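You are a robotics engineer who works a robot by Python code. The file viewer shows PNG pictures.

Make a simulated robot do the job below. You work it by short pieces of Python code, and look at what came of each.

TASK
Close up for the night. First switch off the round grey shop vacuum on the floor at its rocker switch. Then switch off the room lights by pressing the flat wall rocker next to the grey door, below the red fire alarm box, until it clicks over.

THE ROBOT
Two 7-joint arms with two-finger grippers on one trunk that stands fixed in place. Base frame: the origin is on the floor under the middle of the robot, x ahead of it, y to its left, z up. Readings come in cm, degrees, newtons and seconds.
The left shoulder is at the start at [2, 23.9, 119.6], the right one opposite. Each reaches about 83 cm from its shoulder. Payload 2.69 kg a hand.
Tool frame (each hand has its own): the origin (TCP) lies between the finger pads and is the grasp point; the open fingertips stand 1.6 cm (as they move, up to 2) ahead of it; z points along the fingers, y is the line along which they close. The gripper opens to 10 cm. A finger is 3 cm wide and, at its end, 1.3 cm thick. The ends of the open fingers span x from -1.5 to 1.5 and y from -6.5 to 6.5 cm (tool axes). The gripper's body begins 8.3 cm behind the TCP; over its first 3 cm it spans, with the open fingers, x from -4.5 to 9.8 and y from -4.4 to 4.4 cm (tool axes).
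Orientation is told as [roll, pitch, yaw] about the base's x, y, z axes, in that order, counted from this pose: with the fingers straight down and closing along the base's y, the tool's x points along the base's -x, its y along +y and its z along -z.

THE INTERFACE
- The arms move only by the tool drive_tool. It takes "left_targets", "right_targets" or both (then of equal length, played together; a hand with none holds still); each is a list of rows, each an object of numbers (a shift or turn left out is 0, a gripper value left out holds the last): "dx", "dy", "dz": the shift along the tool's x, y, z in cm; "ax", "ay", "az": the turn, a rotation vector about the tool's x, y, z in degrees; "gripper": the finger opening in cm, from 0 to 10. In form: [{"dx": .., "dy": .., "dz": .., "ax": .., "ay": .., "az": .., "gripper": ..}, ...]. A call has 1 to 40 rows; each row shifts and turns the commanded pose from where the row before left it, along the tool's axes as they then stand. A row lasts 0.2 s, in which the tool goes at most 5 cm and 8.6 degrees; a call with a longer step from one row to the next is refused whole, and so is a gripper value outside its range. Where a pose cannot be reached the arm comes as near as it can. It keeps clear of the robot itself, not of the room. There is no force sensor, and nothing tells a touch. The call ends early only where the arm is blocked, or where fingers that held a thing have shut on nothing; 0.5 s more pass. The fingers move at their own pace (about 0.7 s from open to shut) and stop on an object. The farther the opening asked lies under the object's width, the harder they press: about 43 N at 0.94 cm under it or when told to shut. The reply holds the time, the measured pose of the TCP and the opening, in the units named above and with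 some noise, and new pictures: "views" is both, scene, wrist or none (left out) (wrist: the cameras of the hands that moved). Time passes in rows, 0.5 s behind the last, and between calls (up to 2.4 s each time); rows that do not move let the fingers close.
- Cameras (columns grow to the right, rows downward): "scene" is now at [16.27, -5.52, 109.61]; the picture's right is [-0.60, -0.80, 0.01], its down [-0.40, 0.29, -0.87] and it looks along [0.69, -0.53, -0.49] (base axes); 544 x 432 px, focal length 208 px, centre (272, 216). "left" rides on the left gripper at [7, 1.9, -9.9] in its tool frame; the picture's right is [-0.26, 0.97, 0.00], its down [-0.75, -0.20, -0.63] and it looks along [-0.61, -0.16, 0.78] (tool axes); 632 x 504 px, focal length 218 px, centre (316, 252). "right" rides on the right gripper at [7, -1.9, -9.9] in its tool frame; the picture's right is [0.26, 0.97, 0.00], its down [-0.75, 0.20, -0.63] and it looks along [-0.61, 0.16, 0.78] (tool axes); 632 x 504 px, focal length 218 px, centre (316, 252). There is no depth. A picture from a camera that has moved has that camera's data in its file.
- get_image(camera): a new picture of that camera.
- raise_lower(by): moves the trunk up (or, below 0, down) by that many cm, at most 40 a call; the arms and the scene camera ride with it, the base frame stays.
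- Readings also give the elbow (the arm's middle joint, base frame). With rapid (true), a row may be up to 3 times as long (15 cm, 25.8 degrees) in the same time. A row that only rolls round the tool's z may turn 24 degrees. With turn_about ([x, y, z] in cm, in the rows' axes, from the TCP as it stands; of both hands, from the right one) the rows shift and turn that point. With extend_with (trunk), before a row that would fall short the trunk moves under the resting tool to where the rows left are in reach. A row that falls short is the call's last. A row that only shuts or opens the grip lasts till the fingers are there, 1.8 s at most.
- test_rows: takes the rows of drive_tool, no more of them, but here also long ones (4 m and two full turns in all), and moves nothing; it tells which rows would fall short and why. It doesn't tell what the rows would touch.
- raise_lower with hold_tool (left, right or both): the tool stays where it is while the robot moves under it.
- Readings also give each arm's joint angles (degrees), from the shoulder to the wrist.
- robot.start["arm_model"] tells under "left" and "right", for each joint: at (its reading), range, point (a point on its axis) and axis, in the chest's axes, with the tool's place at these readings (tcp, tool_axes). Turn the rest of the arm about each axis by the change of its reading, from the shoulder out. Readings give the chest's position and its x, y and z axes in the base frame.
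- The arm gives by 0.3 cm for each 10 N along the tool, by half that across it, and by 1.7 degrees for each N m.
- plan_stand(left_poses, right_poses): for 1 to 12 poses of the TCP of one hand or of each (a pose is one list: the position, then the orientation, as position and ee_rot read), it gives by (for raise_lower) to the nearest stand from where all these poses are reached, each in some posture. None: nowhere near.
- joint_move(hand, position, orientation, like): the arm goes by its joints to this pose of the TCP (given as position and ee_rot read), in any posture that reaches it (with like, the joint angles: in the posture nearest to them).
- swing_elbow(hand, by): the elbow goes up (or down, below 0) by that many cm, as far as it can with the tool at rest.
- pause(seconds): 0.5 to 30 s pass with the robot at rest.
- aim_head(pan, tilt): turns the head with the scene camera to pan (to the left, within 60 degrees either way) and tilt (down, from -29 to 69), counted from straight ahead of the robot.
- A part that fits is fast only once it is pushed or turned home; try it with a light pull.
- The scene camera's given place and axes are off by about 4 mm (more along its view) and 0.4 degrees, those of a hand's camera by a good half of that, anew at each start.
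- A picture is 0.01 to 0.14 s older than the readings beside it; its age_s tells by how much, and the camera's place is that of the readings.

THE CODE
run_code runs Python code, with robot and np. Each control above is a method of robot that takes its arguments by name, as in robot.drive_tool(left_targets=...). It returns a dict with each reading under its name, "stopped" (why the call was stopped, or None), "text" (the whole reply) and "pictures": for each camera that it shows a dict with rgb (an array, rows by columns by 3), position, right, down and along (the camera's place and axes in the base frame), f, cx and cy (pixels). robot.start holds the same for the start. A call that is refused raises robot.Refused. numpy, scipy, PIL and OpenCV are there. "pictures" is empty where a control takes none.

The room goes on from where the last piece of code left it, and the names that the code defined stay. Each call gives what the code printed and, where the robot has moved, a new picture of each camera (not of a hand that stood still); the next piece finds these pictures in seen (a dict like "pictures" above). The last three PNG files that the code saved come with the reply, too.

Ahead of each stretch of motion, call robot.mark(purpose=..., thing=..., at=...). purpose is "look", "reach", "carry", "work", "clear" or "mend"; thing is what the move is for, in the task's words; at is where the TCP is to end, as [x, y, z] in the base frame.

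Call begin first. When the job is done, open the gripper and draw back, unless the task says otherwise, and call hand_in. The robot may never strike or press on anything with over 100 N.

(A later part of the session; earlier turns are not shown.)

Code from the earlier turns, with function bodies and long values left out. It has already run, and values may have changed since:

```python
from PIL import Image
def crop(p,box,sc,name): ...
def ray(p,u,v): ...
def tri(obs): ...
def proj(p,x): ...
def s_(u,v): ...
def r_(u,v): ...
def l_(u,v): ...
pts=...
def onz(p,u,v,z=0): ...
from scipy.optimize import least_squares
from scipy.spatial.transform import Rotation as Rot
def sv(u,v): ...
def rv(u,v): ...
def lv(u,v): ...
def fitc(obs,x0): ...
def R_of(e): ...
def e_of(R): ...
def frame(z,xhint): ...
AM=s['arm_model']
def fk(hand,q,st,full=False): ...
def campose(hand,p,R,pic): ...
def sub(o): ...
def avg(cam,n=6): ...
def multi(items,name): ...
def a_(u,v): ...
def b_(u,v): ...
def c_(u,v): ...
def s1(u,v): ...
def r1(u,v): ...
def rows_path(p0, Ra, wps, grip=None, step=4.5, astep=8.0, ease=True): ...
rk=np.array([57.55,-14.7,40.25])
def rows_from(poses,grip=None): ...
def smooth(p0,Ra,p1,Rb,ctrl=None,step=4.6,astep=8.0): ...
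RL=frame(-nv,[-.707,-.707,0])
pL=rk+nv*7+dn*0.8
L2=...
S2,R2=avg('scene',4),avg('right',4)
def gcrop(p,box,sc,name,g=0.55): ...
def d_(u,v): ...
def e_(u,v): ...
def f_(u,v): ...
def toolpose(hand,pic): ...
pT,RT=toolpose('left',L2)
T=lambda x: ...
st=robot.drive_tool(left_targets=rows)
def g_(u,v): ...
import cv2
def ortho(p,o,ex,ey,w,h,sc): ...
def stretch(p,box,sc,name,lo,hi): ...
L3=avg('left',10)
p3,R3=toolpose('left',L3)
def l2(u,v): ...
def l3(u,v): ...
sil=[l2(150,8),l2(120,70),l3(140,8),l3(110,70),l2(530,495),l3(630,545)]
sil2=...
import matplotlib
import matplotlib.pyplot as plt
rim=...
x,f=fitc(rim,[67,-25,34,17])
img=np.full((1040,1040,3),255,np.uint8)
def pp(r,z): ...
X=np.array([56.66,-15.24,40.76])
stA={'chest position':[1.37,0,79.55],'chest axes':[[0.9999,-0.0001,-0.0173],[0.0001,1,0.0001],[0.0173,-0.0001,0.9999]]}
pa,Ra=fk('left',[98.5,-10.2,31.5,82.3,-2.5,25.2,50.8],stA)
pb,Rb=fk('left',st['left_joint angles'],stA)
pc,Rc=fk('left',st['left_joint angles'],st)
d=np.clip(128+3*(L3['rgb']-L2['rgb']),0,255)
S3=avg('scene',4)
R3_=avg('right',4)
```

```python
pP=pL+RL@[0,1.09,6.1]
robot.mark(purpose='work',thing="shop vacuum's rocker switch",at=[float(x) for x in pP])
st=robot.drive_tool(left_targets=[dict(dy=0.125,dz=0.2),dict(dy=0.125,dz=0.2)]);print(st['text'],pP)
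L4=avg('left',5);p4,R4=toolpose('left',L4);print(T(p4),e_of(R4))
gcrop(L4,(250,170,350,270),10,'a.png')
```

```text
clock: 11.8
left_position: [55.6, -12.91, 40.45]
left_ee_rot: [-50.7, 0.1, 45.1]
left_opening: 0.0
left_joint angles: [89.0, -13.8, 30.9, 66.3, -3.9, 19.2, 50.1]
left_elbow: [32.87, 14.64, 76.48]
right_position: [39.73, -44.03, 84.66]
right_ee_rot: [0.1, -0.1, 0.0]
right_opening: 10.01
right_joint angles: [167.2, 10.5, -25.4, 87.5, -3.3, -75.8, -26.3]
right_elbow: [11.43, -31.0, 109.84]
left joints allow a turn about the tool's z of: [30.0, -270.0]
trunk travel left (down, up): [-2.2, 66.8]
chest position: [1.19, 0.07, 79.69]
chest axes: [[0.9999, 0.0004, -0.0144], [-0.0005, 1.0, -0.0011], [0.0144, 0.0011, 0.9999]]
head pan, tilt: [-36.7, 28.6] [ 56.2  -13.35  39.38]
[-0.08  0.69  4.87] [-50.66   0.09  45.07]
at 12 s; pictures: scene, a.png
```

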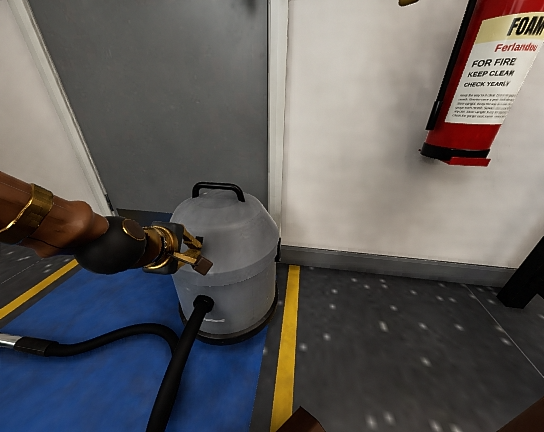

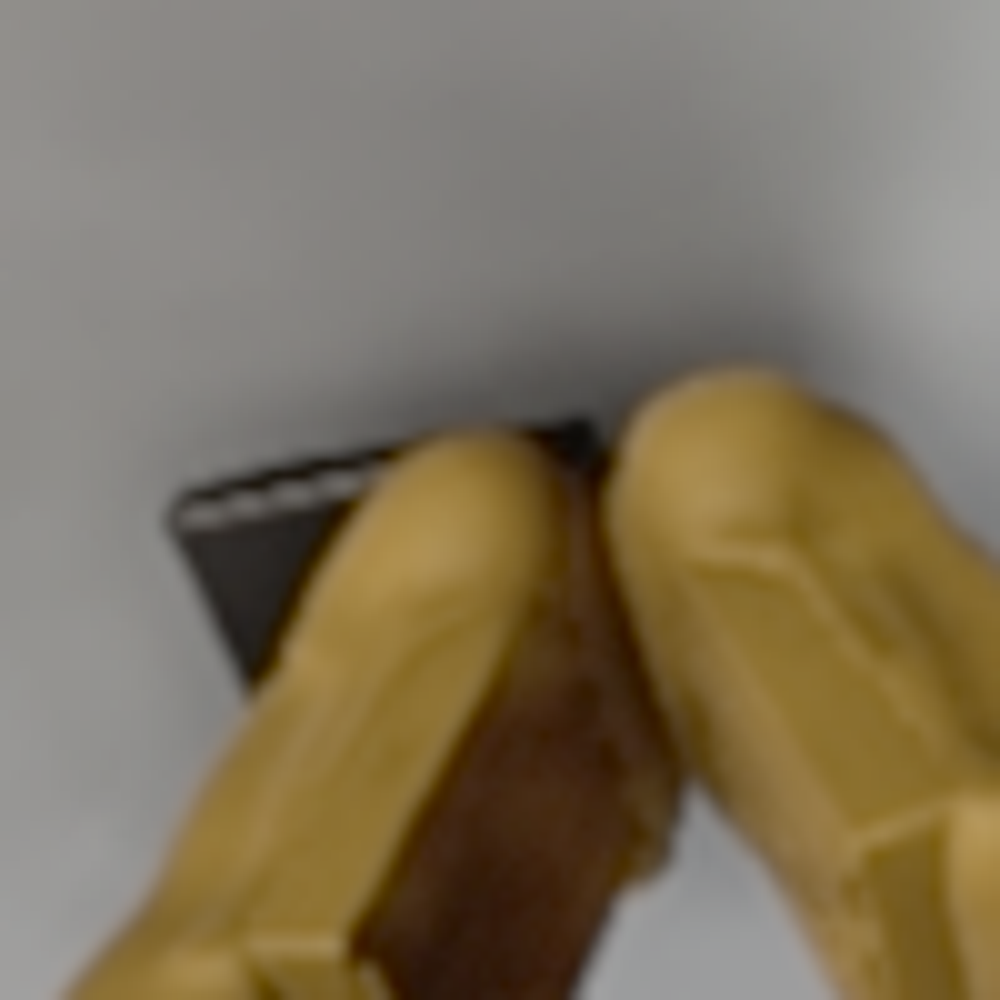

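```python
def ball(w):
    y=0.77+0.508*w;return np.array([0,-y,-7.65+np.sqrt(81-(y-3.15)**2)])
Rx=lambda a:Rot.from_euler('x',a,degrees=True).as_matrix()
def cmdL(pt,Rt):return (pL+RL@np.array(pt,float),RL@Rt)
hov=np.array([0.03,-1.85,5.35])-Rx(-8)@ball(4);print(hov)
poses=[cmdL([0,1.09,6.1],np.eye(3)),cmdL([0,.7,4.9],np.eye(3)),cmdL([0,.7,3.95],Rx(-2)),cmdL((hov+[0,.7,3.75])/2,Rx(-5)),cmdL(hov,Rx(-8))]
rows=rows_from(poses);rows[2]['gripper']=4;rows[3]['gripper']=4
tr=robot.test_rows(left_targets=rows+[dict(dz=2)]);print(tr['text'])
if 'every row' in tr['text']:
    robot.mark(purpose='mend',thing="shop vacuum's rocker switch",at=[float(x) for x in poses[-1][0]])
    st=robot.drive_tool(left_targets=rows);print(st['text']);curL=poses[-1]
    L5=avg('left',5);p5,R5=toolpose('left',L5);print(T(p5),e_of(R5))
    gcrop(L5,(220,160,380,280),7,'a.png')
    o=pT+RT@[0.95,-1,7]
    Image.fromarray(np.hstack([ortho(p,o,RT[:,1],-RT[:,2],6,6,110) for p in (L3,L5)])).save('b.png')
```

```text
[0.03 0.74 3.63]
every row is in reach
clock: 13.1
left_position: [55.05, -12.33, 41.36]
left_ee_rot: [-42.5, -0.1, 44.9]
left_opening: 4.02
left_joint angles: [96.5, -19.5, 23.5, 68.2, 6.7, 11.0, 52.0]
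left_elbow: [32.25, 11.73, 80.37]
right_position: [39.81, -44.08, 84.57]
right_ee_rot: [0.2, 0.1, 0.0]
right_opening: 10.01
right_joint angles: [167.3, 10.4, -25.4, 87.5, -3.3, -75.8, -26.3]
right_elbow: [11.58, -30.83, 109.92]
left joints allow a turn about the tool's z of: [0.0, -260.0]
trunk travel left (down, up): [-2.2, 66.8]
chest position: [1.27, -0.05, 79.56]
chest axes: [[0.9999, 0.0004, -0.0173], [-0.0004, 1.0, 0.0], [0.0173, 0.0, 0.9999]]
head pan, tilt: [-36.7, 28.6]
[-0.11  0.5   3.59] [-42.54  -0.15  45.1 ]
at 13 s; pictures: scene, left, a.png, b.png
```

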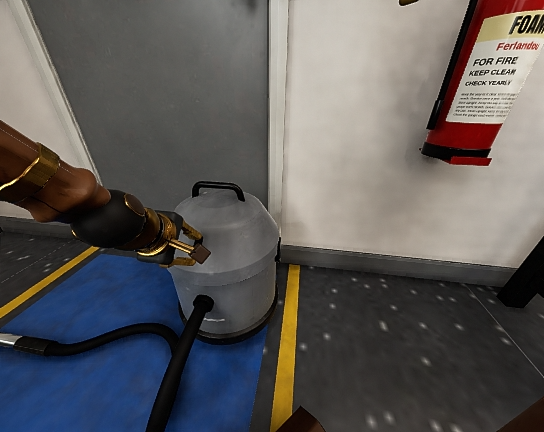

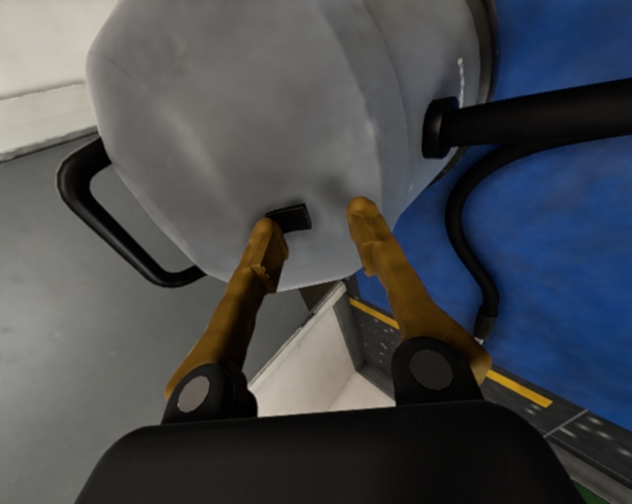

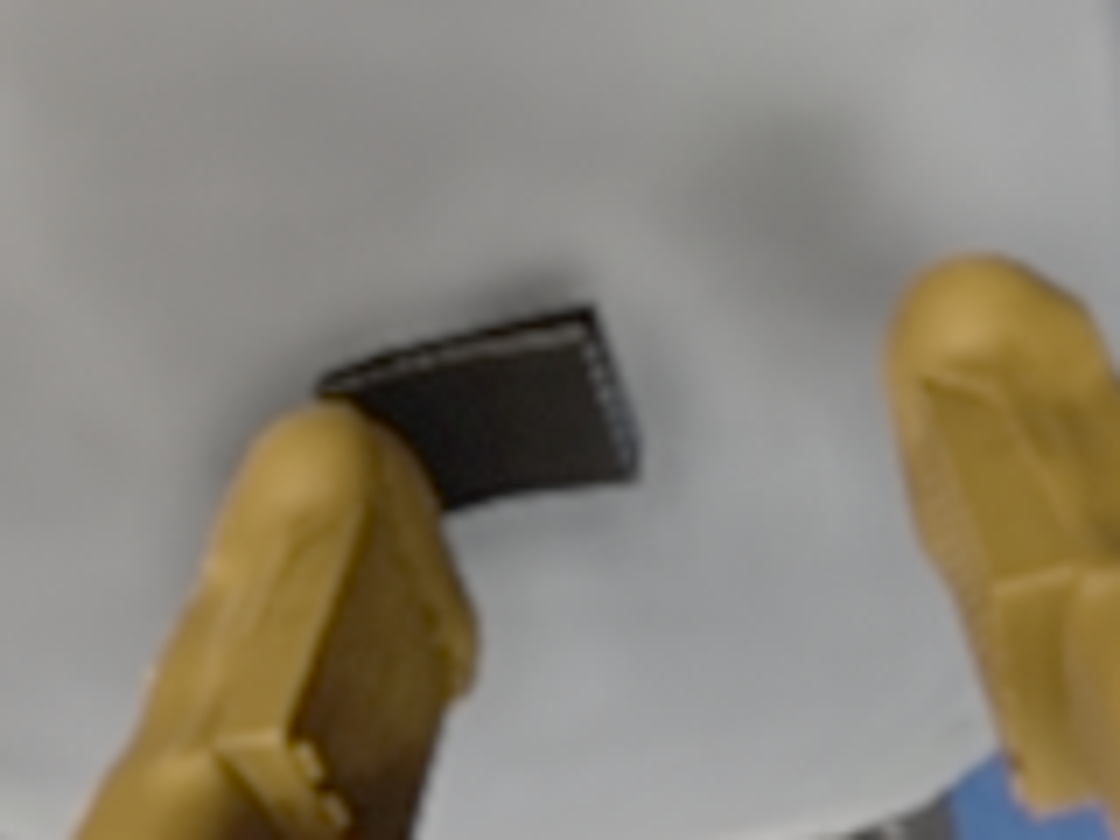

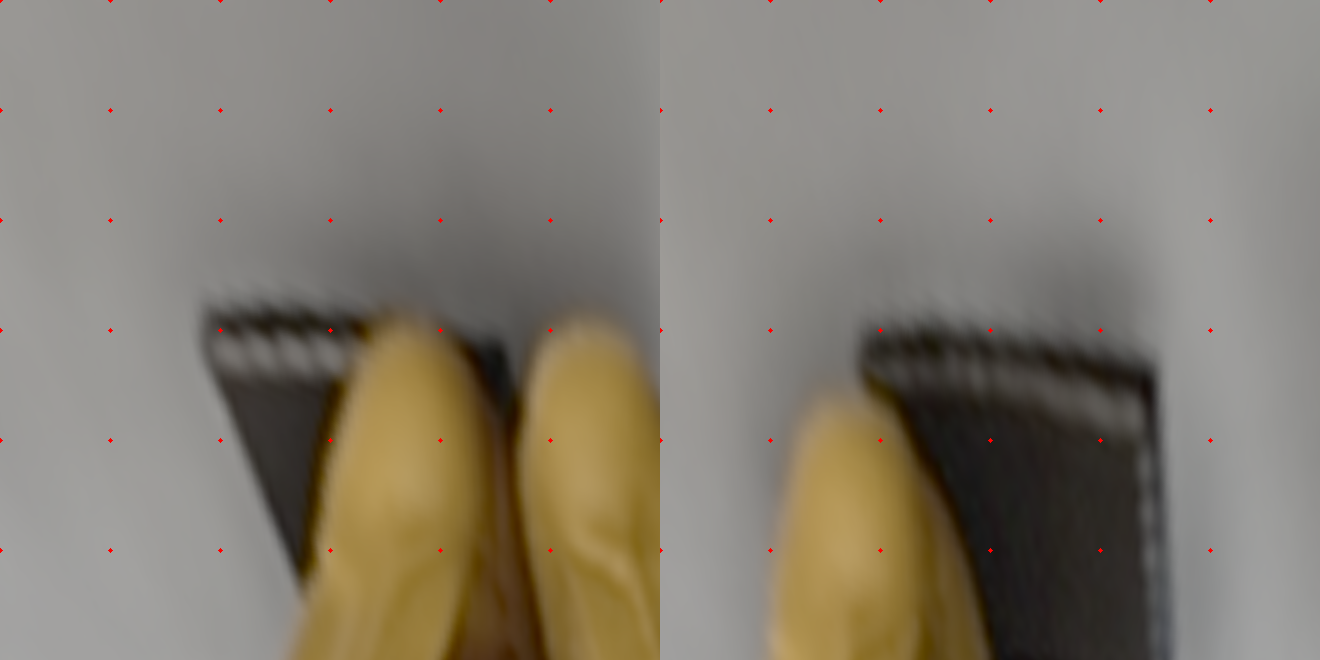

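```python
poses=[curL]+[cmdL(hov+np.array(d),Rx(-8)) for d in ([.1,.27,.45],[.1,.29,.85],[.1,.31,1.2],[.1,.33,1.5])]
robot.mark(purpose='work',thing="shop vacuum's rocker switch",at=[float(x) for x in poses[-1][0]])
st=robot.drive_tool(left_targets=rows_from(poses));print(st['text']);curL=poses[-1]
L6=avg('left',5);p6,R6=toolpose('left',L6);print(T(p6),e_of(R6))
gcrop(L6,(220,160,380,280),7,'a.png')
Image.fromarray(np.hstack([ortho(p,o,RT[:,1],-RT[:,2],6,6,110) for p in (L5,L6)])).save('b.png')
```

```text
clock: 16.0
left_position: [55.4, -12.85, 40.67]
left_ee_rot: [-42.8, 0.0, 44.9]
left_opening: 3.89
left_joint angles: [81.6, -4.6, 54.4, 64.8, 46.7, 22.2, -23.3]
left_elbow: [33.33, 19.13, 73.31]
right_position: [39.73, -44.12, 84.54]
right_ee_rot: [0.2, 0.0, 0.0]
right_opening: 10.01
right_joint angles: [167.3, 10.4, -25.4, 87.3, -3.3, -76.0, -26.3]
right_elbow: [11.57, -31.26, 109.64]
left joints allow a turn about the tool's z of: [120.0, -250.0]
trunk travel left (down, up): [-2.2, 66.8]
chest position: [1.25, 0.03, 79.5]
chest axes: [[0.9999, -0.0001, -0.016], [0.0001, 1.0, -0.0005], [0.016, 0.0005, 0.9999]]
head pan, tilt: [-36.7, 28.6]
[0.13 0.5  4.68] [-42.88  -0.09  44.92]
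at 16 s; pictures: scene, left, a.png, b.png
```

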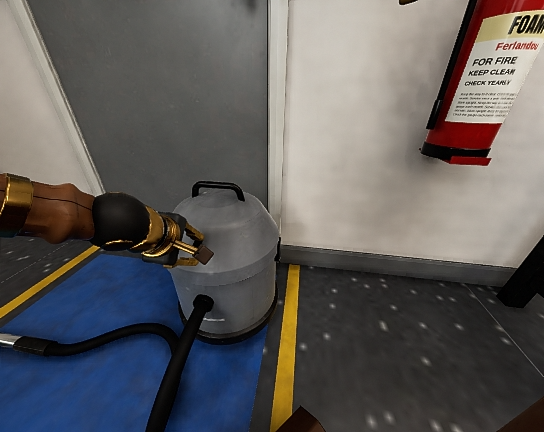

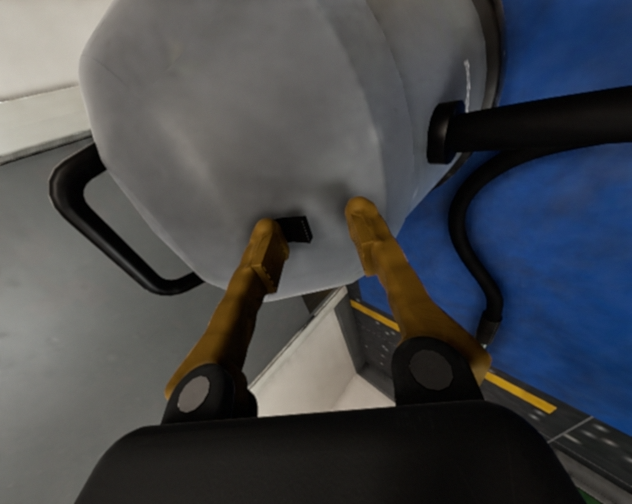

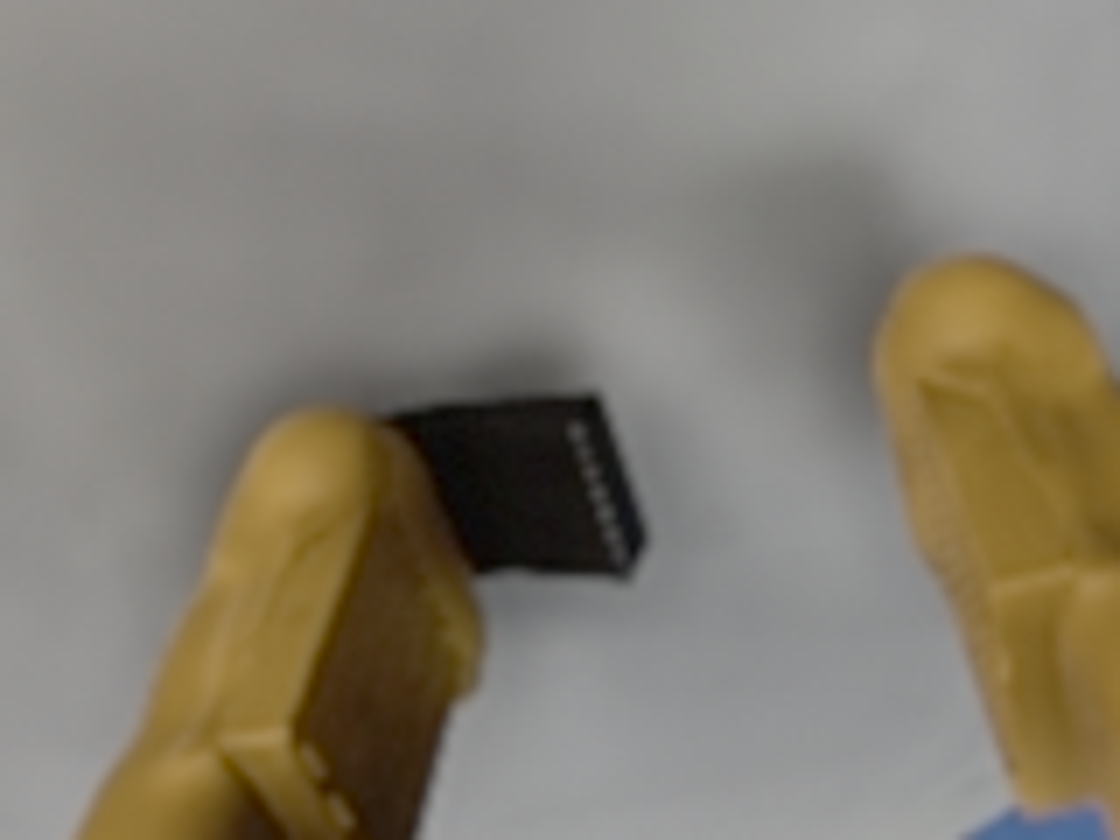

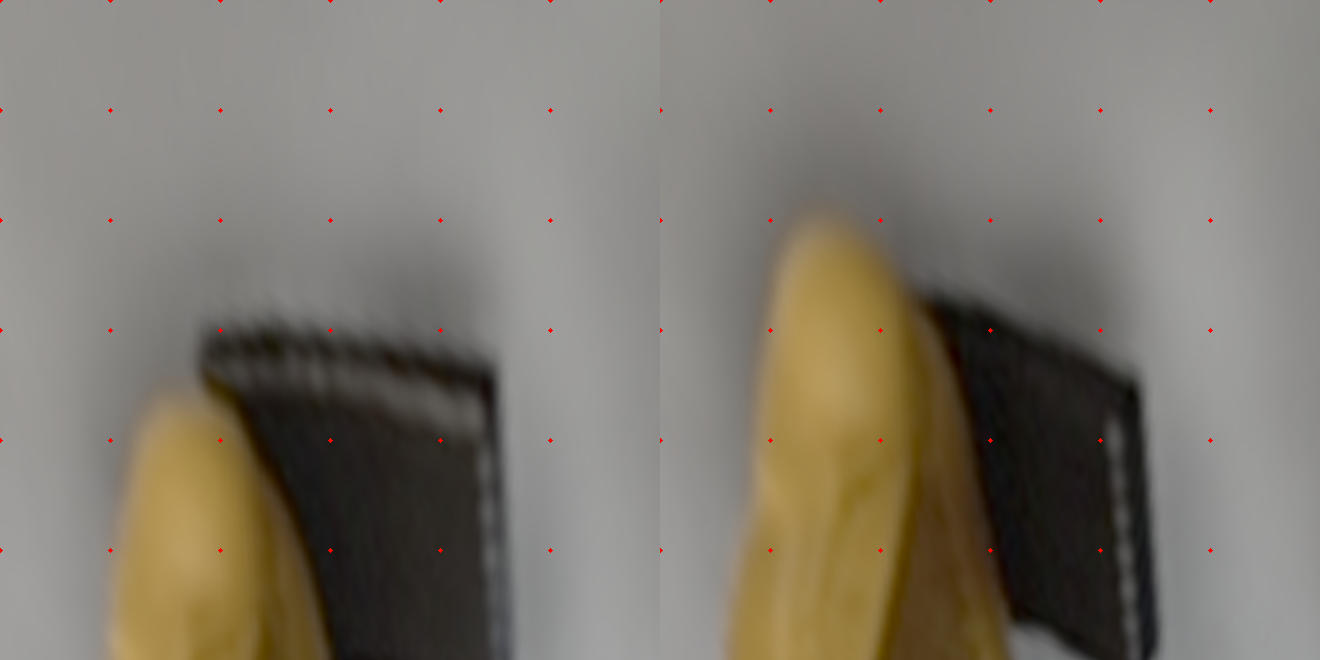

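```python
pe=curL[0]+curL[1]@[0,0,-7]
robot.mark(purpose='clear',thing="shop vacuum's rocker switch",at=[float(x) for x in pe])
st=robot.drive_tool(left_targets=[dict(dz=-1.2),dict(dz=-2.2),dict(dz=-2.4),dict(dz=-1.2)]);print(st['text']);curL=(pe,curL[1])
L7=avg('left',5);p7,R7=toolpose('left',L7);print(T(p7),e_of(R7))
c=proj(L7,rk).astype(int);gcrop(L7,(c[0]-35,c[1]-35,c[0]+35,c[1]+35),14,'a.png')
Image.fromarray(np.hstack([ortho(p,o,RT[:,1],-RT[:,2],6,6,110) for p in (L2,L7)])).save('b.png')
```

```text
clock: 18.3
left_position: [52.25, -9.54, 45.16]
left_ee_rot: [-42.2, 0.2, 45.0]
left_opening: 4.0
left_joint angles: [87.4, 5.8, 59.1, 85.1, 40.4, 31.4, -18.2]
left_elbow: [34.03, 24.48, 76.4]
right_position: [39.85, -44.19, 84.53]
right_ee_rot: [0.2, 0.1, 0.0]
right_opening: 10.01
right_joint angles: [167.3, 10.4, -25.4, 87.3, -3.3, -76.0, -26.3]
right_elbow: [11.57, -31.26, 109.64]
left joints allow a turn about the tool's z of: [150.0, -270.0]
trunk travel left (down, up): [-2.2, 66.8]
chest position: [1.47, -0.08, 79.48]
chest axes: [[0.9999, -0.0001, -0.0173], [0.0001, 1.0, 0.0001], [0.0173, -0.0001, 0.9999]]
head pan, tilt: [-36.7, 28.6]
[-0.05 -0.05 -1.81] [-42.38  -0.01  44.97]
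at 18 s; pictures: scene, left, a.png, b.png
```

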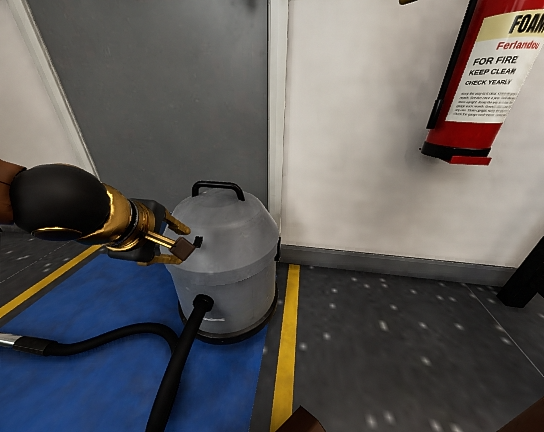

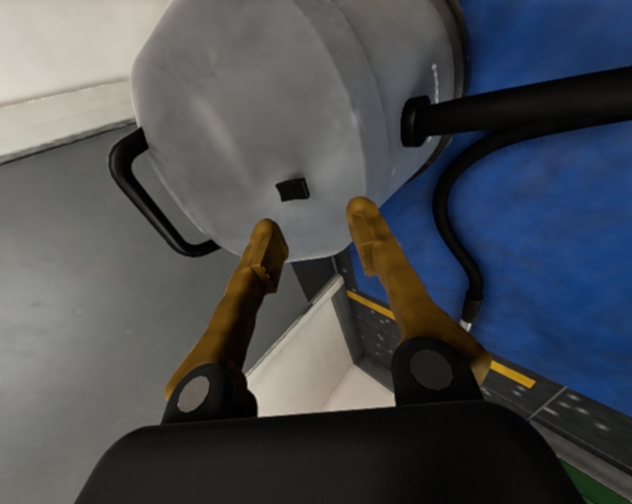

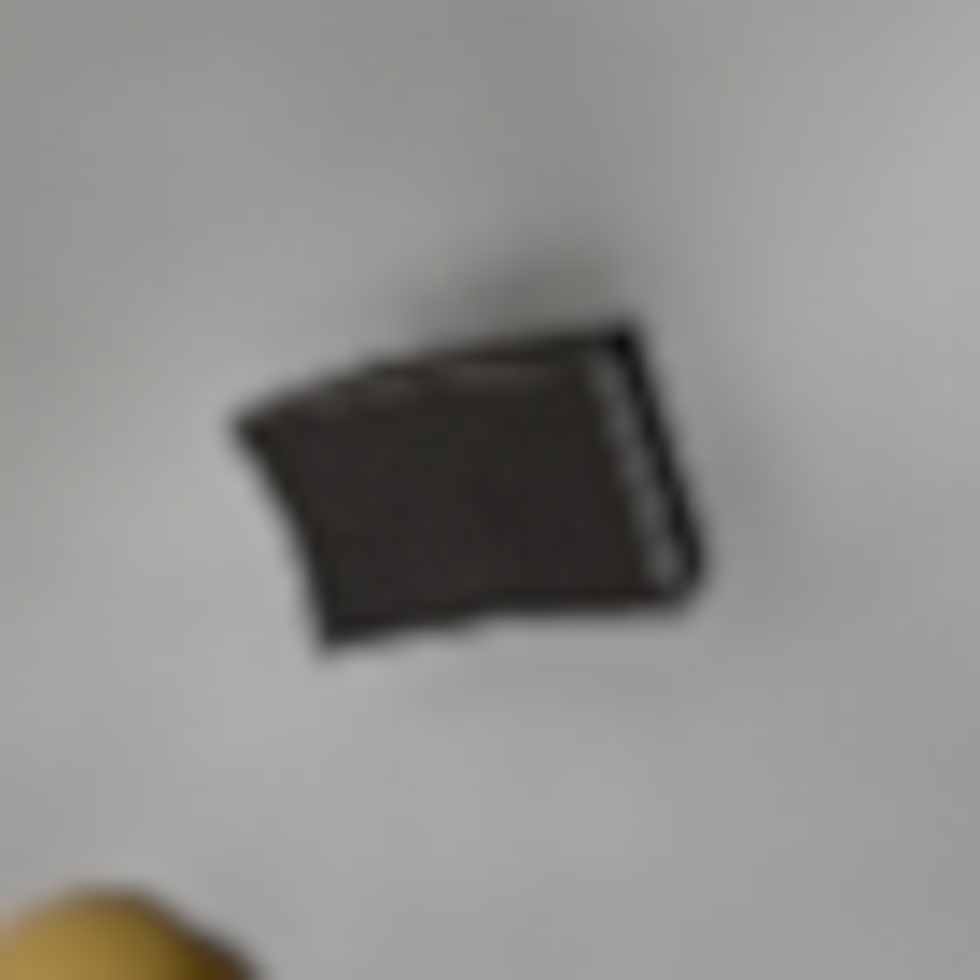

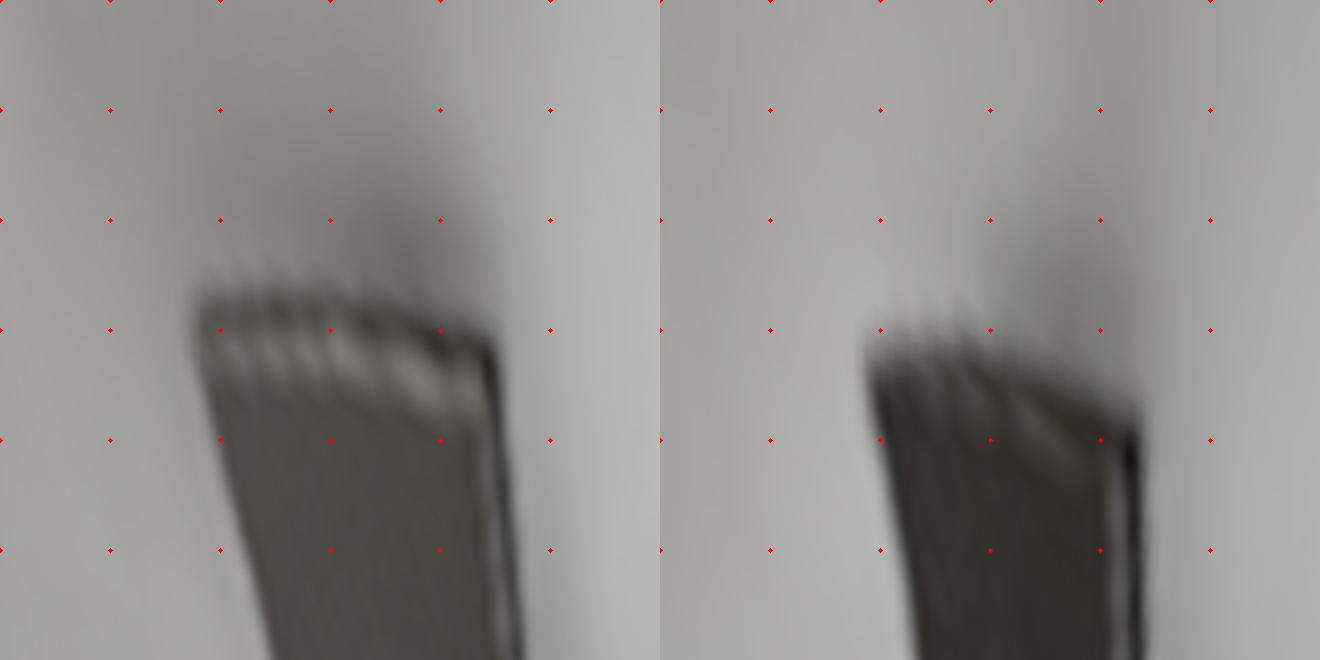

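```python
win=np.array([0.707,-0.707,0]);wal=np.array([0.707,0.707,0]);ws=np.array([64.9,-64.75,116.1])
for dnn in (0,15):
  z=win*np.cos(np.radians(dnn))-np.array([0,0,1])*np.sin(np.radians(dnn))
  for nm,xh in (('down',[0,0,-1]),('sideL',wal),('sideR',-wal)):
    R=frame(z,xh);e=e_of(R)
    r=robot.plan_stand(right_poses=[list(ws-win*d)+list(e) for d in (0.5,8)])
    print(dnn,nm,e,r['text'])
def iktrack(hand,q,poses,stx):
    lo,hi=np.array(AM[hand]['range']).T;q=np.array(q,float)
    for p,R in poses:
        q0=q.copy()
        def f(q):
            a,A=fk(hand,q,stx);return np.r_[a-p,np.degrees(Rot.from_matrix(A.T@R).as_rotvec())*.5,(q-q0)*.03,(q-(lo+hi)/2)/(hi-lo)*.5]
        r=least_squares(f,np.clip(q,lo+.1,hi-.1),bounds=(lo,hi));q=r.x
    return q,np.linalg.norm(r.fun[:6])
for by in (10,20,30,40):
  stx=dict(st);stx['chest position']=np.array(st['chest position'])+[.0173*by+2,0,by]
  for nm,xh in (('down',[0,0,-1]),('sideR',-wal)):
    q,err=iktrack('right',st['right_joint angles'],smooth(np.array(st['right_position'])+[0,0,by],R_of(st['right_ee_rot']),ws-win,frame(z,xh)),stx)
    print(by,nm,q,round(err,2),fk('right',q,stx,True)[2][3])
```

```text
solution.py:74: UserWarning: Gimbal lock detected. Setting third angle to zero since it is not possible to uniquely determine all angles.
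0 down [-45. -90.   0.] by: 30.0
0 sideL [  90.    0. -135.] by: 30.0
0 sideR [-90.  -0.  45.] by: 30.0
15 down [ -0. -75. -45.] by: 40.0
15 sideL [  75.    0. -135.] by: 40.0
15 sideR [-75.   0.  45.] by: 40.0
10 down [133.16  17.91 -41.67  22.35   2.39 -36.44  17.52] 0.2 [ 27.03 -35.74 108.49]
10 sideR [135.4   21.66 -19.35  22.15 -26.75 -37.55 -64.81] 0.19 [ 26.35 -36.77 108.64]
20 down [135.96   8.7  -45.59  55.88  11.1  -11.42  14.3 ] 0.03 [ 27.18 -30.92 120.77]
20 sideR [140.12  13.69 -33.55  55.8  -33.79 -12.94 -42.69] 0.01 [ 25.48 -33.18 121.69]
30 down [131.79   7.84 -42.43  69.24  19.15   4.79   8.23] 0.02 [ 28.99 -30.33 129.  ]
30 sideR [128.96   5.09 -48.15  69.14 -26.28   4.94 -30.34] 0.02 [ 29.99 -29.01 128.06]
40 down [125.56  11.73 -35.04  74.44  24.05  18.67   2.04] 0.02 [ 30.91 -32.18 135.71]
40 sideR [113.68   0.29 -57.07  74.37 -12.24  16.44 -26.98] 0.02 [ 34.27 -26.6  131.  ]
at 18 s; pictures: scene
```

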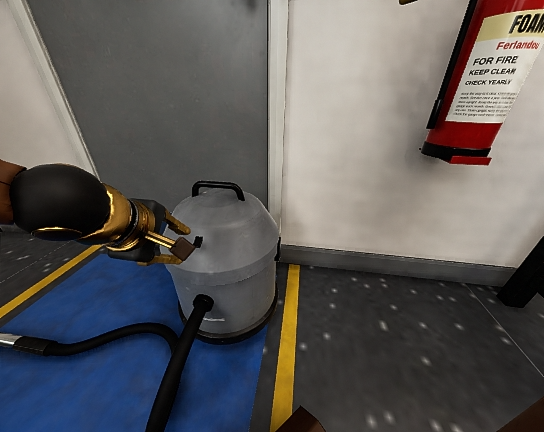

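```python
RR=frame(z,-wal)
ws=np.array([64.85,-64.7,116.0])
pR=ws-win*5.65-RR@ball(0);print(RR,pR)
robot.mark(purpose='reach',thing="flat wall rocker next to the grey door",at=[float(x) for x in pR])
st=robot.raise_lower(by=40);print(st['text'])
R8=avg('right',5);p8,Rr8=toolpose('right',R8);S8=avg('scene',3)
rows=rows_from(smooth(p8,Rr8,pR,RR),grip=0)
tr=robot.test_rows(right_targets=rows+[dict(dz=6,dy=-1.6)]);print(len(rows),tr['text'])
if st['stopped'] is None and 'every row' in tr['text']:
    st=robot.drive_tool(right_targets=rows);print(st['text'])
    R9=avg('right',5);p9,Rr9=toolpose('right',R9);print(p9,e_of(Rr9))
    c=proj(R9,ws-[0,0,1.8]).astype(int);print(c);crop(R9,(c[0]-80,c[1]-70,c[0]+80,c[1]+70),7,'a.png')
    crop(R8,(65,255,185,360),8,'b.png')
```

```text
[[-0.71 -0.18  0.68]
 [-0.71  0.18 -0.68]
 [ 0.   -0.97 -0.26]] [ 60.01 -59.86 115.52]
clock: 23.6
left_position: [52.4, -9.73, 85.12]
left_ee_rot: [-42.2, 0.1, 44.9]
left_opening: 4.0
left_joint angles: [87.0, 6.4, 59.6, 86.7, 38.7, 32.7, -17.0]
left_elbow: [34.04, 24.89, 116.36]
right_position: [39.98, -44.14, 124.42]
right_ee_rot: [0.2, 0.1, 0.0]
right_opening: 10.01
right_joint angles: [168.4, 10.3, -25.8, 88.8, -3.5, -75.6, -26.5]
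right_elbow: [10.82, -30.92, 149.82]
trunk travel left (down, up): [-42.2, 26.8]
chest position: [2.07, -0.01, 119.43]
chest axes: [[0.9999, -0.0001, -0.0173], [0.0001, 1.0, 0.0], [0.0173, 0.0, 0.9999]]
head pan, tilt: [-36.7, 28.6]
13 every row is in reach
clock: 26.9
left_position: [52.28, -9.62, 85.26]
left_ee_rot: [-42.3, 0.1, 44.9]
left_opening: 4.0
left_joint angles: [87.1, 6.4, 59.6, 86.8, 38.8, 32.7, -17.0]
left_elbow: [34.3, 24.81, 116.5]
right_position: [60.05, -59.7, 115.34]
right_ee_rot: [-74.7, 0.0, 45.1]
right_opening: 0.0
right_joint angles: [115.0, -10.8, -61.1, 92.1, -11.2, 25.0, -21.9]
right_elbow: [31.88, -20.47, 131.5]
right joints allow a turn about the tool's z of: [350.0, -260.0]
trunk travel left (down, up): [-42.2, 26.8]
chest position: [2.08, -0.01, 119.43]
chest axes: [[0.9998, -0.0001, -0.0174], [0.0001, 1.0, 0.0001], [0.0174, -0.0001, 0.9998]]
head pan, tilt: [-36.7, 28.6]
[ 59.98 -59.84 115.41] [-74.79  -0.03  45.16]
[308 188]
at 27 s; pictures: scene, right, left, a.png, b.png
```

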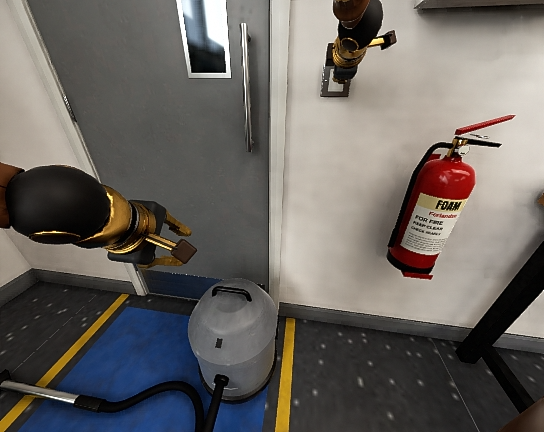

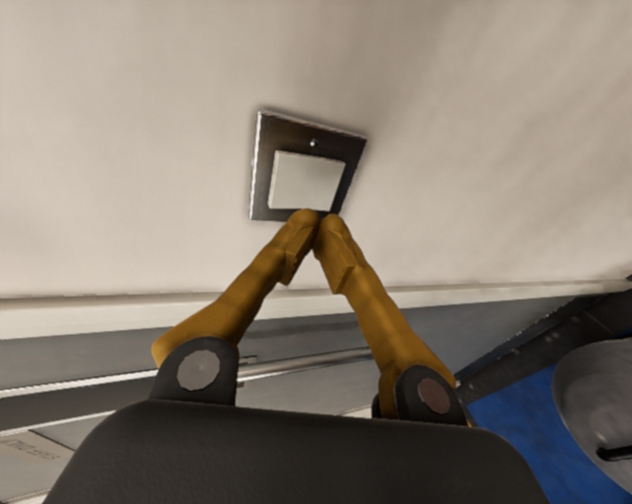

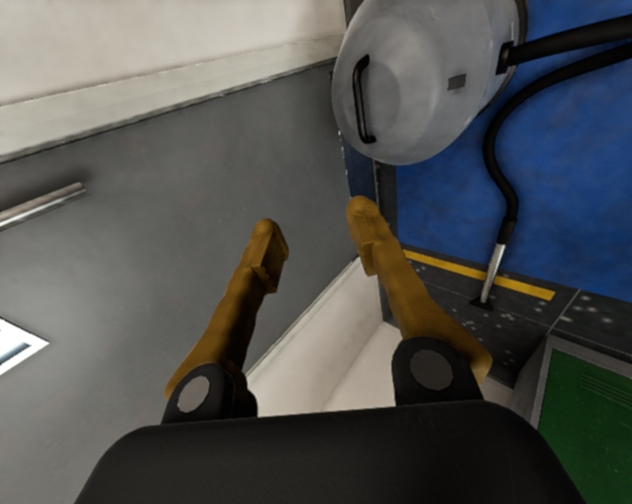

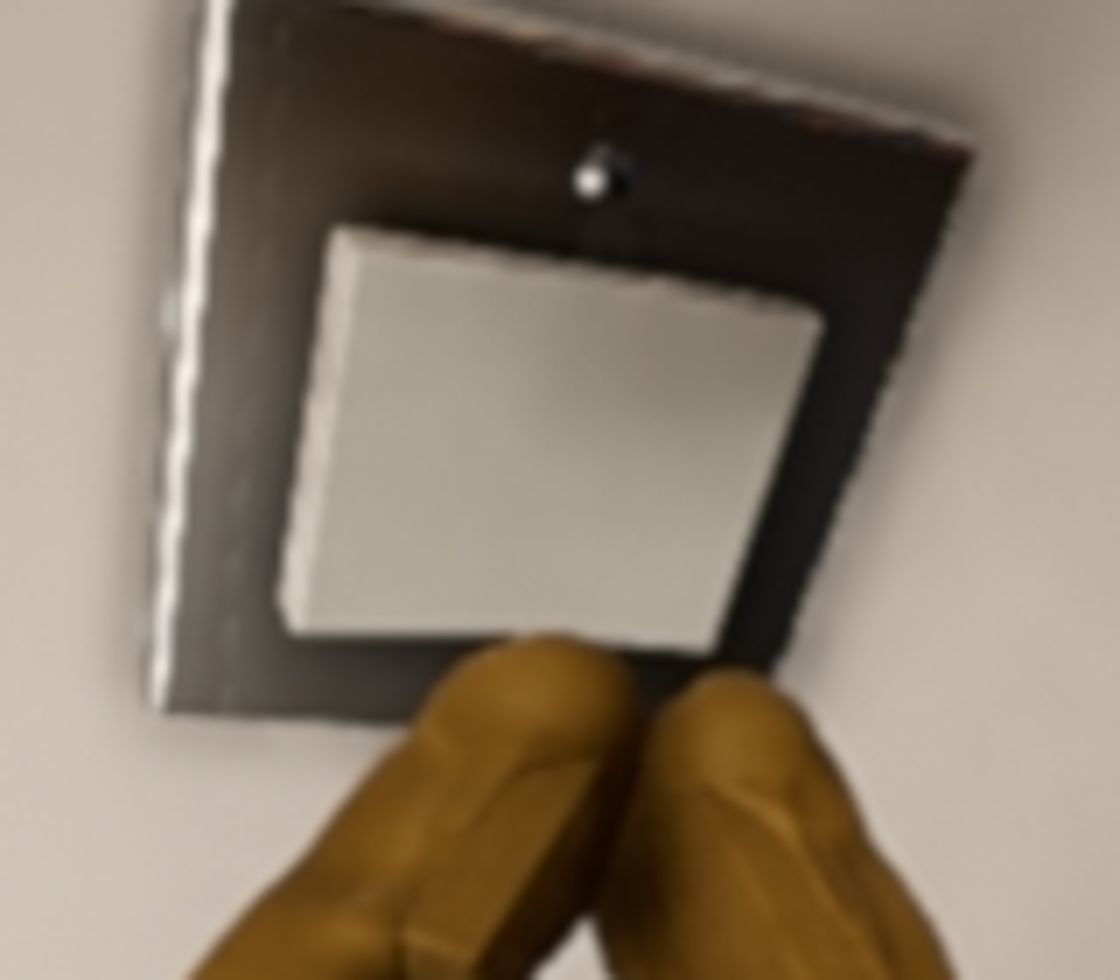

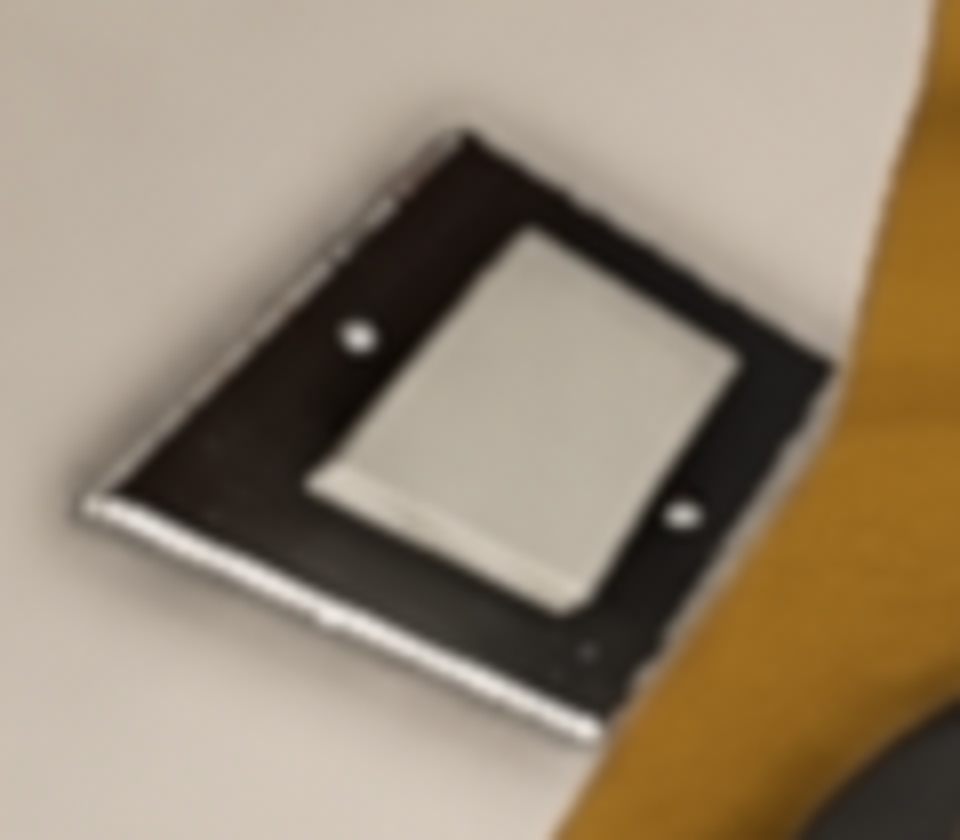

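```python
def h_(u,v):return (R9,228+u/7,118+v/7)
def i_(u,v):return (R8,65+u/8,255+v/8)
b0=p9+Rr9@ball(0)
Wf=lambda x:np.array([(x-b0)@wal,(x-b0)@win,x[2]-b0[2]])
ob={'rockTR':[h_(362,240),i_(335,460)],'rockTL':[h_(303,634),i_(590,590)],'rockBR':[h_(825,318),i_(532,226)],'rockBL':[h_(714,652),i_(742,358)],
'TRbase':[h_(332,226),i_(303,487)],'TLbase':[h_(277,605),i_(560,615)],'plateBR':[h_(975,153),i_(467,130)],'screwR':[h_(592,180),i_(357,336)]}
for k,o_ in ob.items():
    x,e=tri(o_);print(k,x,Wf(x),e)
    if k in pts: x,e=tri(o_+pts[k][1:]);print('     all',Wf(x),e)
for dz in (10,15,20,25,30):print(dz,proj(R9,ws+[0,0,dz]+win))
```

```text
rockTR [ 63.71 -66.6  116.79] [-2.15  6.22  0.9 ] [0.01, 0.01]
     all [-2.26  5.72  1.02] [0.03, 0.12, 0.06, 0.14]
rockTL [ 66.75 -63.33 116.84] [2.31 6.06 0.96] [0.06, 0.06]
     all [2.21 5.78 0.99] [0.02, 0.14, 0.03, 0.11]
rockBR [ 64.24 -67.06 111.17] [-2.1   6.92 -4.72] [0.04, 0.04]
     all [-2.23  6.21 -4.41] [0.04, 0.15, 0.09, 0.12]
rockBL [ 67.39 -63.81 111.21] [ 2.42  6.85 -4.67] [0.08, 0.08]
     all [ 2.23  6.34 -4.44] [0.07, 0.15, 0.06, 0.08]
TRbase [ 64.31 -67.07 116.99] [-2.05  6.98  1.11] [0.06, 0.06]
TLbase [ 67.35 -63.82 117.06] [2.39 6.83 1.18] [0.06, 0.06]
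plateBR [ 65.57 -70.46 108.09] [-3.57 10.26 -7.79] [0.01, 0.01]
     all [-4.08  6.77 -5.71] [0.1, 0.16, 0.08, 0.09]
screwR [ 64.2  -68.11 114.12] [-2.88  7.63 -1.76] [0.05, 0.05]
     all [-3.08  6.5  -1.36] [0.06, 0.19, 0.07, 0.13]
10 [129.42 156.53]
15 [ 17.09 139.73]
20 [-134.8   117.02]
25 [-351.58   84.6 ]
30 [-686.15   34.57]
at 27 s; pictures: none, as the robot has not moved
```

```python
up=np.array([0,0,1.])
poses=[(pR+win*a+up*b,RR) for a,b in ((0,0),(1.4,.15),(3.2,.3),(4.4,.3),(5.0,.3),(5.35,.3),(5.65,.3),(5.9,.3))]
robot.mark(purpose='work',thing="flat wall rocker next to the grey door",at=[float(x) for x in poses[-1][0]])
st=robot.drive_tool(right_targets=rows_from(poses));print(st['text']);curR=poses[-1]
R10=avg('right',5);p10,Rr10=toolpose('right',R10);print(Wf(p10+Rr10@ball(0)),e_of(Rr10))
crop(R10,(240,110,420,290),6,'a.png')
```

```text
clock: 28.7
left_position: [52.36, -9.65, 85.18]
left_ee_rot: [-42.3, 0.1, 44.9]
left_opening: 4.0
left_joint angles: [87.1, 6.4, 59.6, 86.8, 38.8, 32.7, -17.0]
left_elbow: [34.3, 24.81, 116.5]
right_position: [64.06, -63.79, 115.77]
right_ee_rot: [-74.8, 0.1, 45.1]
right_opening: 0.0
right_joint angles: [113.1, -0.9, -59.2, 75.0, -14.7, 17.1, -21.9]
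right_elbow: [32.29, -25.92, 130.53]
right joints allow a turn about the tool's z of: [350.0, -260.0]
trunk travel left (down, up): [-42.2, 26.8]
chest position: [1.93, 0.02, 119.49]
chest axes: [[0.9999, 0.0, -0.0166], [0.0, 1.0, -0.0005], [0.0166, 0.0005, 0.9999]]
head pan, tilt: [-36.7, 28.6]
[-0.08  5.6   0.33] [-74.95  -0.03  45.06]
at 29 s; pictures: scene, right, a.png
```

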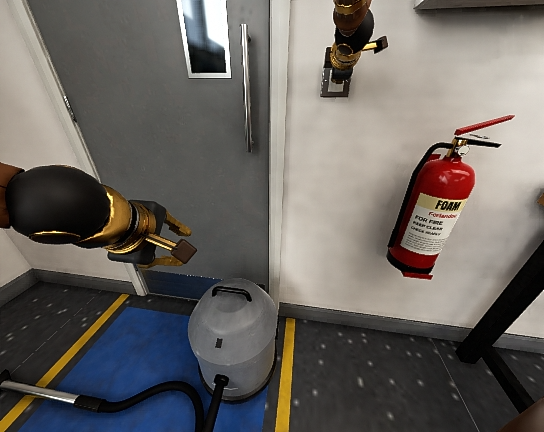

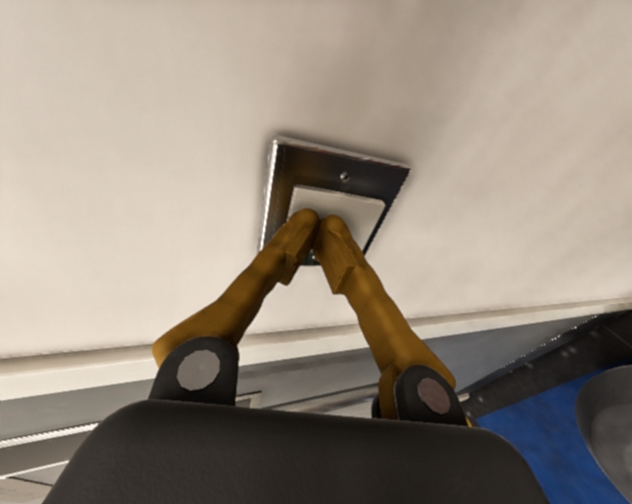

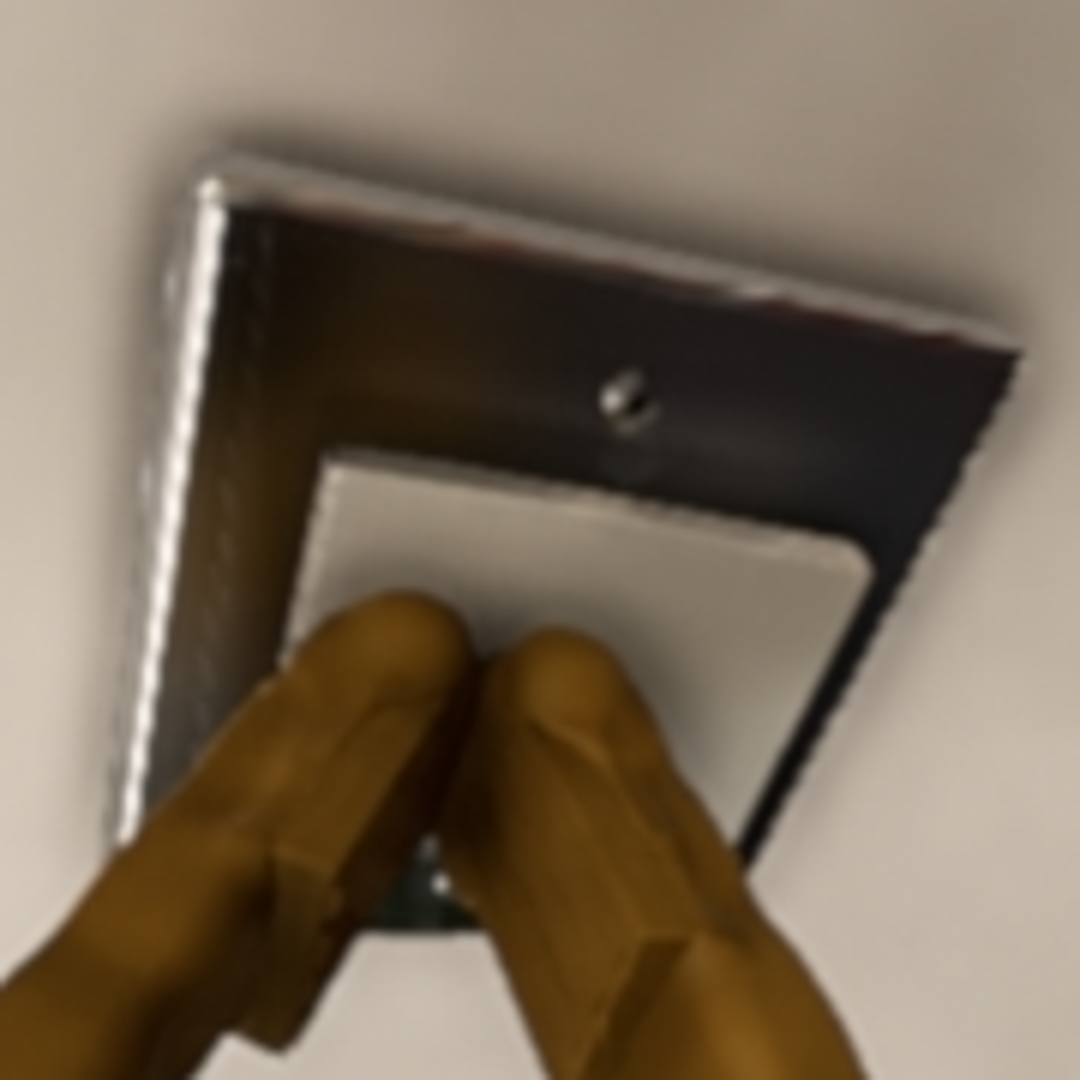

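```python
pE=curR[0]-win*20+up*4;RE=frame(win,-wal)
poses=[curR,(curR[0]-win*1.2,RR)]+smooth(curR[0]-win*1.2,RR,pE,RE)[1:]
rows=rows_from(poses);lrows=[dict(dx=0) for _ in rows]
for i in range(2,len(rows)):rows[i]['gripper']=10;lrows[i]['gripper']=10
tr=robot.test_rows(right_targets=rows);print(len(rows),tr['text'])
if 'every row' in tr['text']:
    robot.mark(purpose='clear',thing="flat wall rocker next to the grey door",at=[float(x) for x in pE])
    st=robot.drive_tool(right_targets=rows,left_targets=lrows);print(st['text'])
    R11=avg('right',5);S11=avg('scene',3);L11=avg('left',3)
    c=proj(R11,ws-[0,0,1.8]).astype(int);crop(R11,(c[0]-50,c[1]-50,c[0]+50,c[1]+50),9,'a.png')
    crop({'rgb':np.hstack([S8['rgb'][50:115,305:370],S11['rgb'][50:115,305:370]])},(0,0,130,65),10,'b.png')
    print(S8['rgb'][120:300,295:380].mean((0,1)),S11['rgb'][120:300,295:380].mean((0,1)))
```

```text
8 every row is in reach
clock: 32.5
left_position: [52.37, -9.65, 85.13]
left_ee_rot: [-42.1, -0.3, 45.0]
left_opening: 9.96
left_joint angles: [87.1, 6.3, 59.5, 86.8, 38.7, 33.0, -16.9]
left_elbow: [34.3, 24.81, 116.5]
right_position: [49.77, -49.73, 119.76]
right_ee_rot: [-90.0, 0.2, 45.2]
right_opening: 9.97
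right_joint angles: [146.5, -4.4, -26.5, 126.4, 26.9, 61.4, -84.2]
right_elbow: [21.93, -22.69, 144.88]
left joints allow a turn about the tool's z of: [150.0, -260.0]
right joints allow a turn about the tool's z of: [350.0, -40.0]
trunk travel left (down, up): [-42.2, 26.8]
chest position: [2.02, -0.04, 119.53]
chest axes: [[0.9999, 0.0, -0.0172], [0.0, 1.0, 0.0], [0.0172, 0.0, 0.9999]]
head pan, tilt: [-36.7, 28.6]
[182.32 174.06 162.63] [180.89 172.55 161.15]
at 32 s; pictures: scene, right, left, a.png, b.png
```

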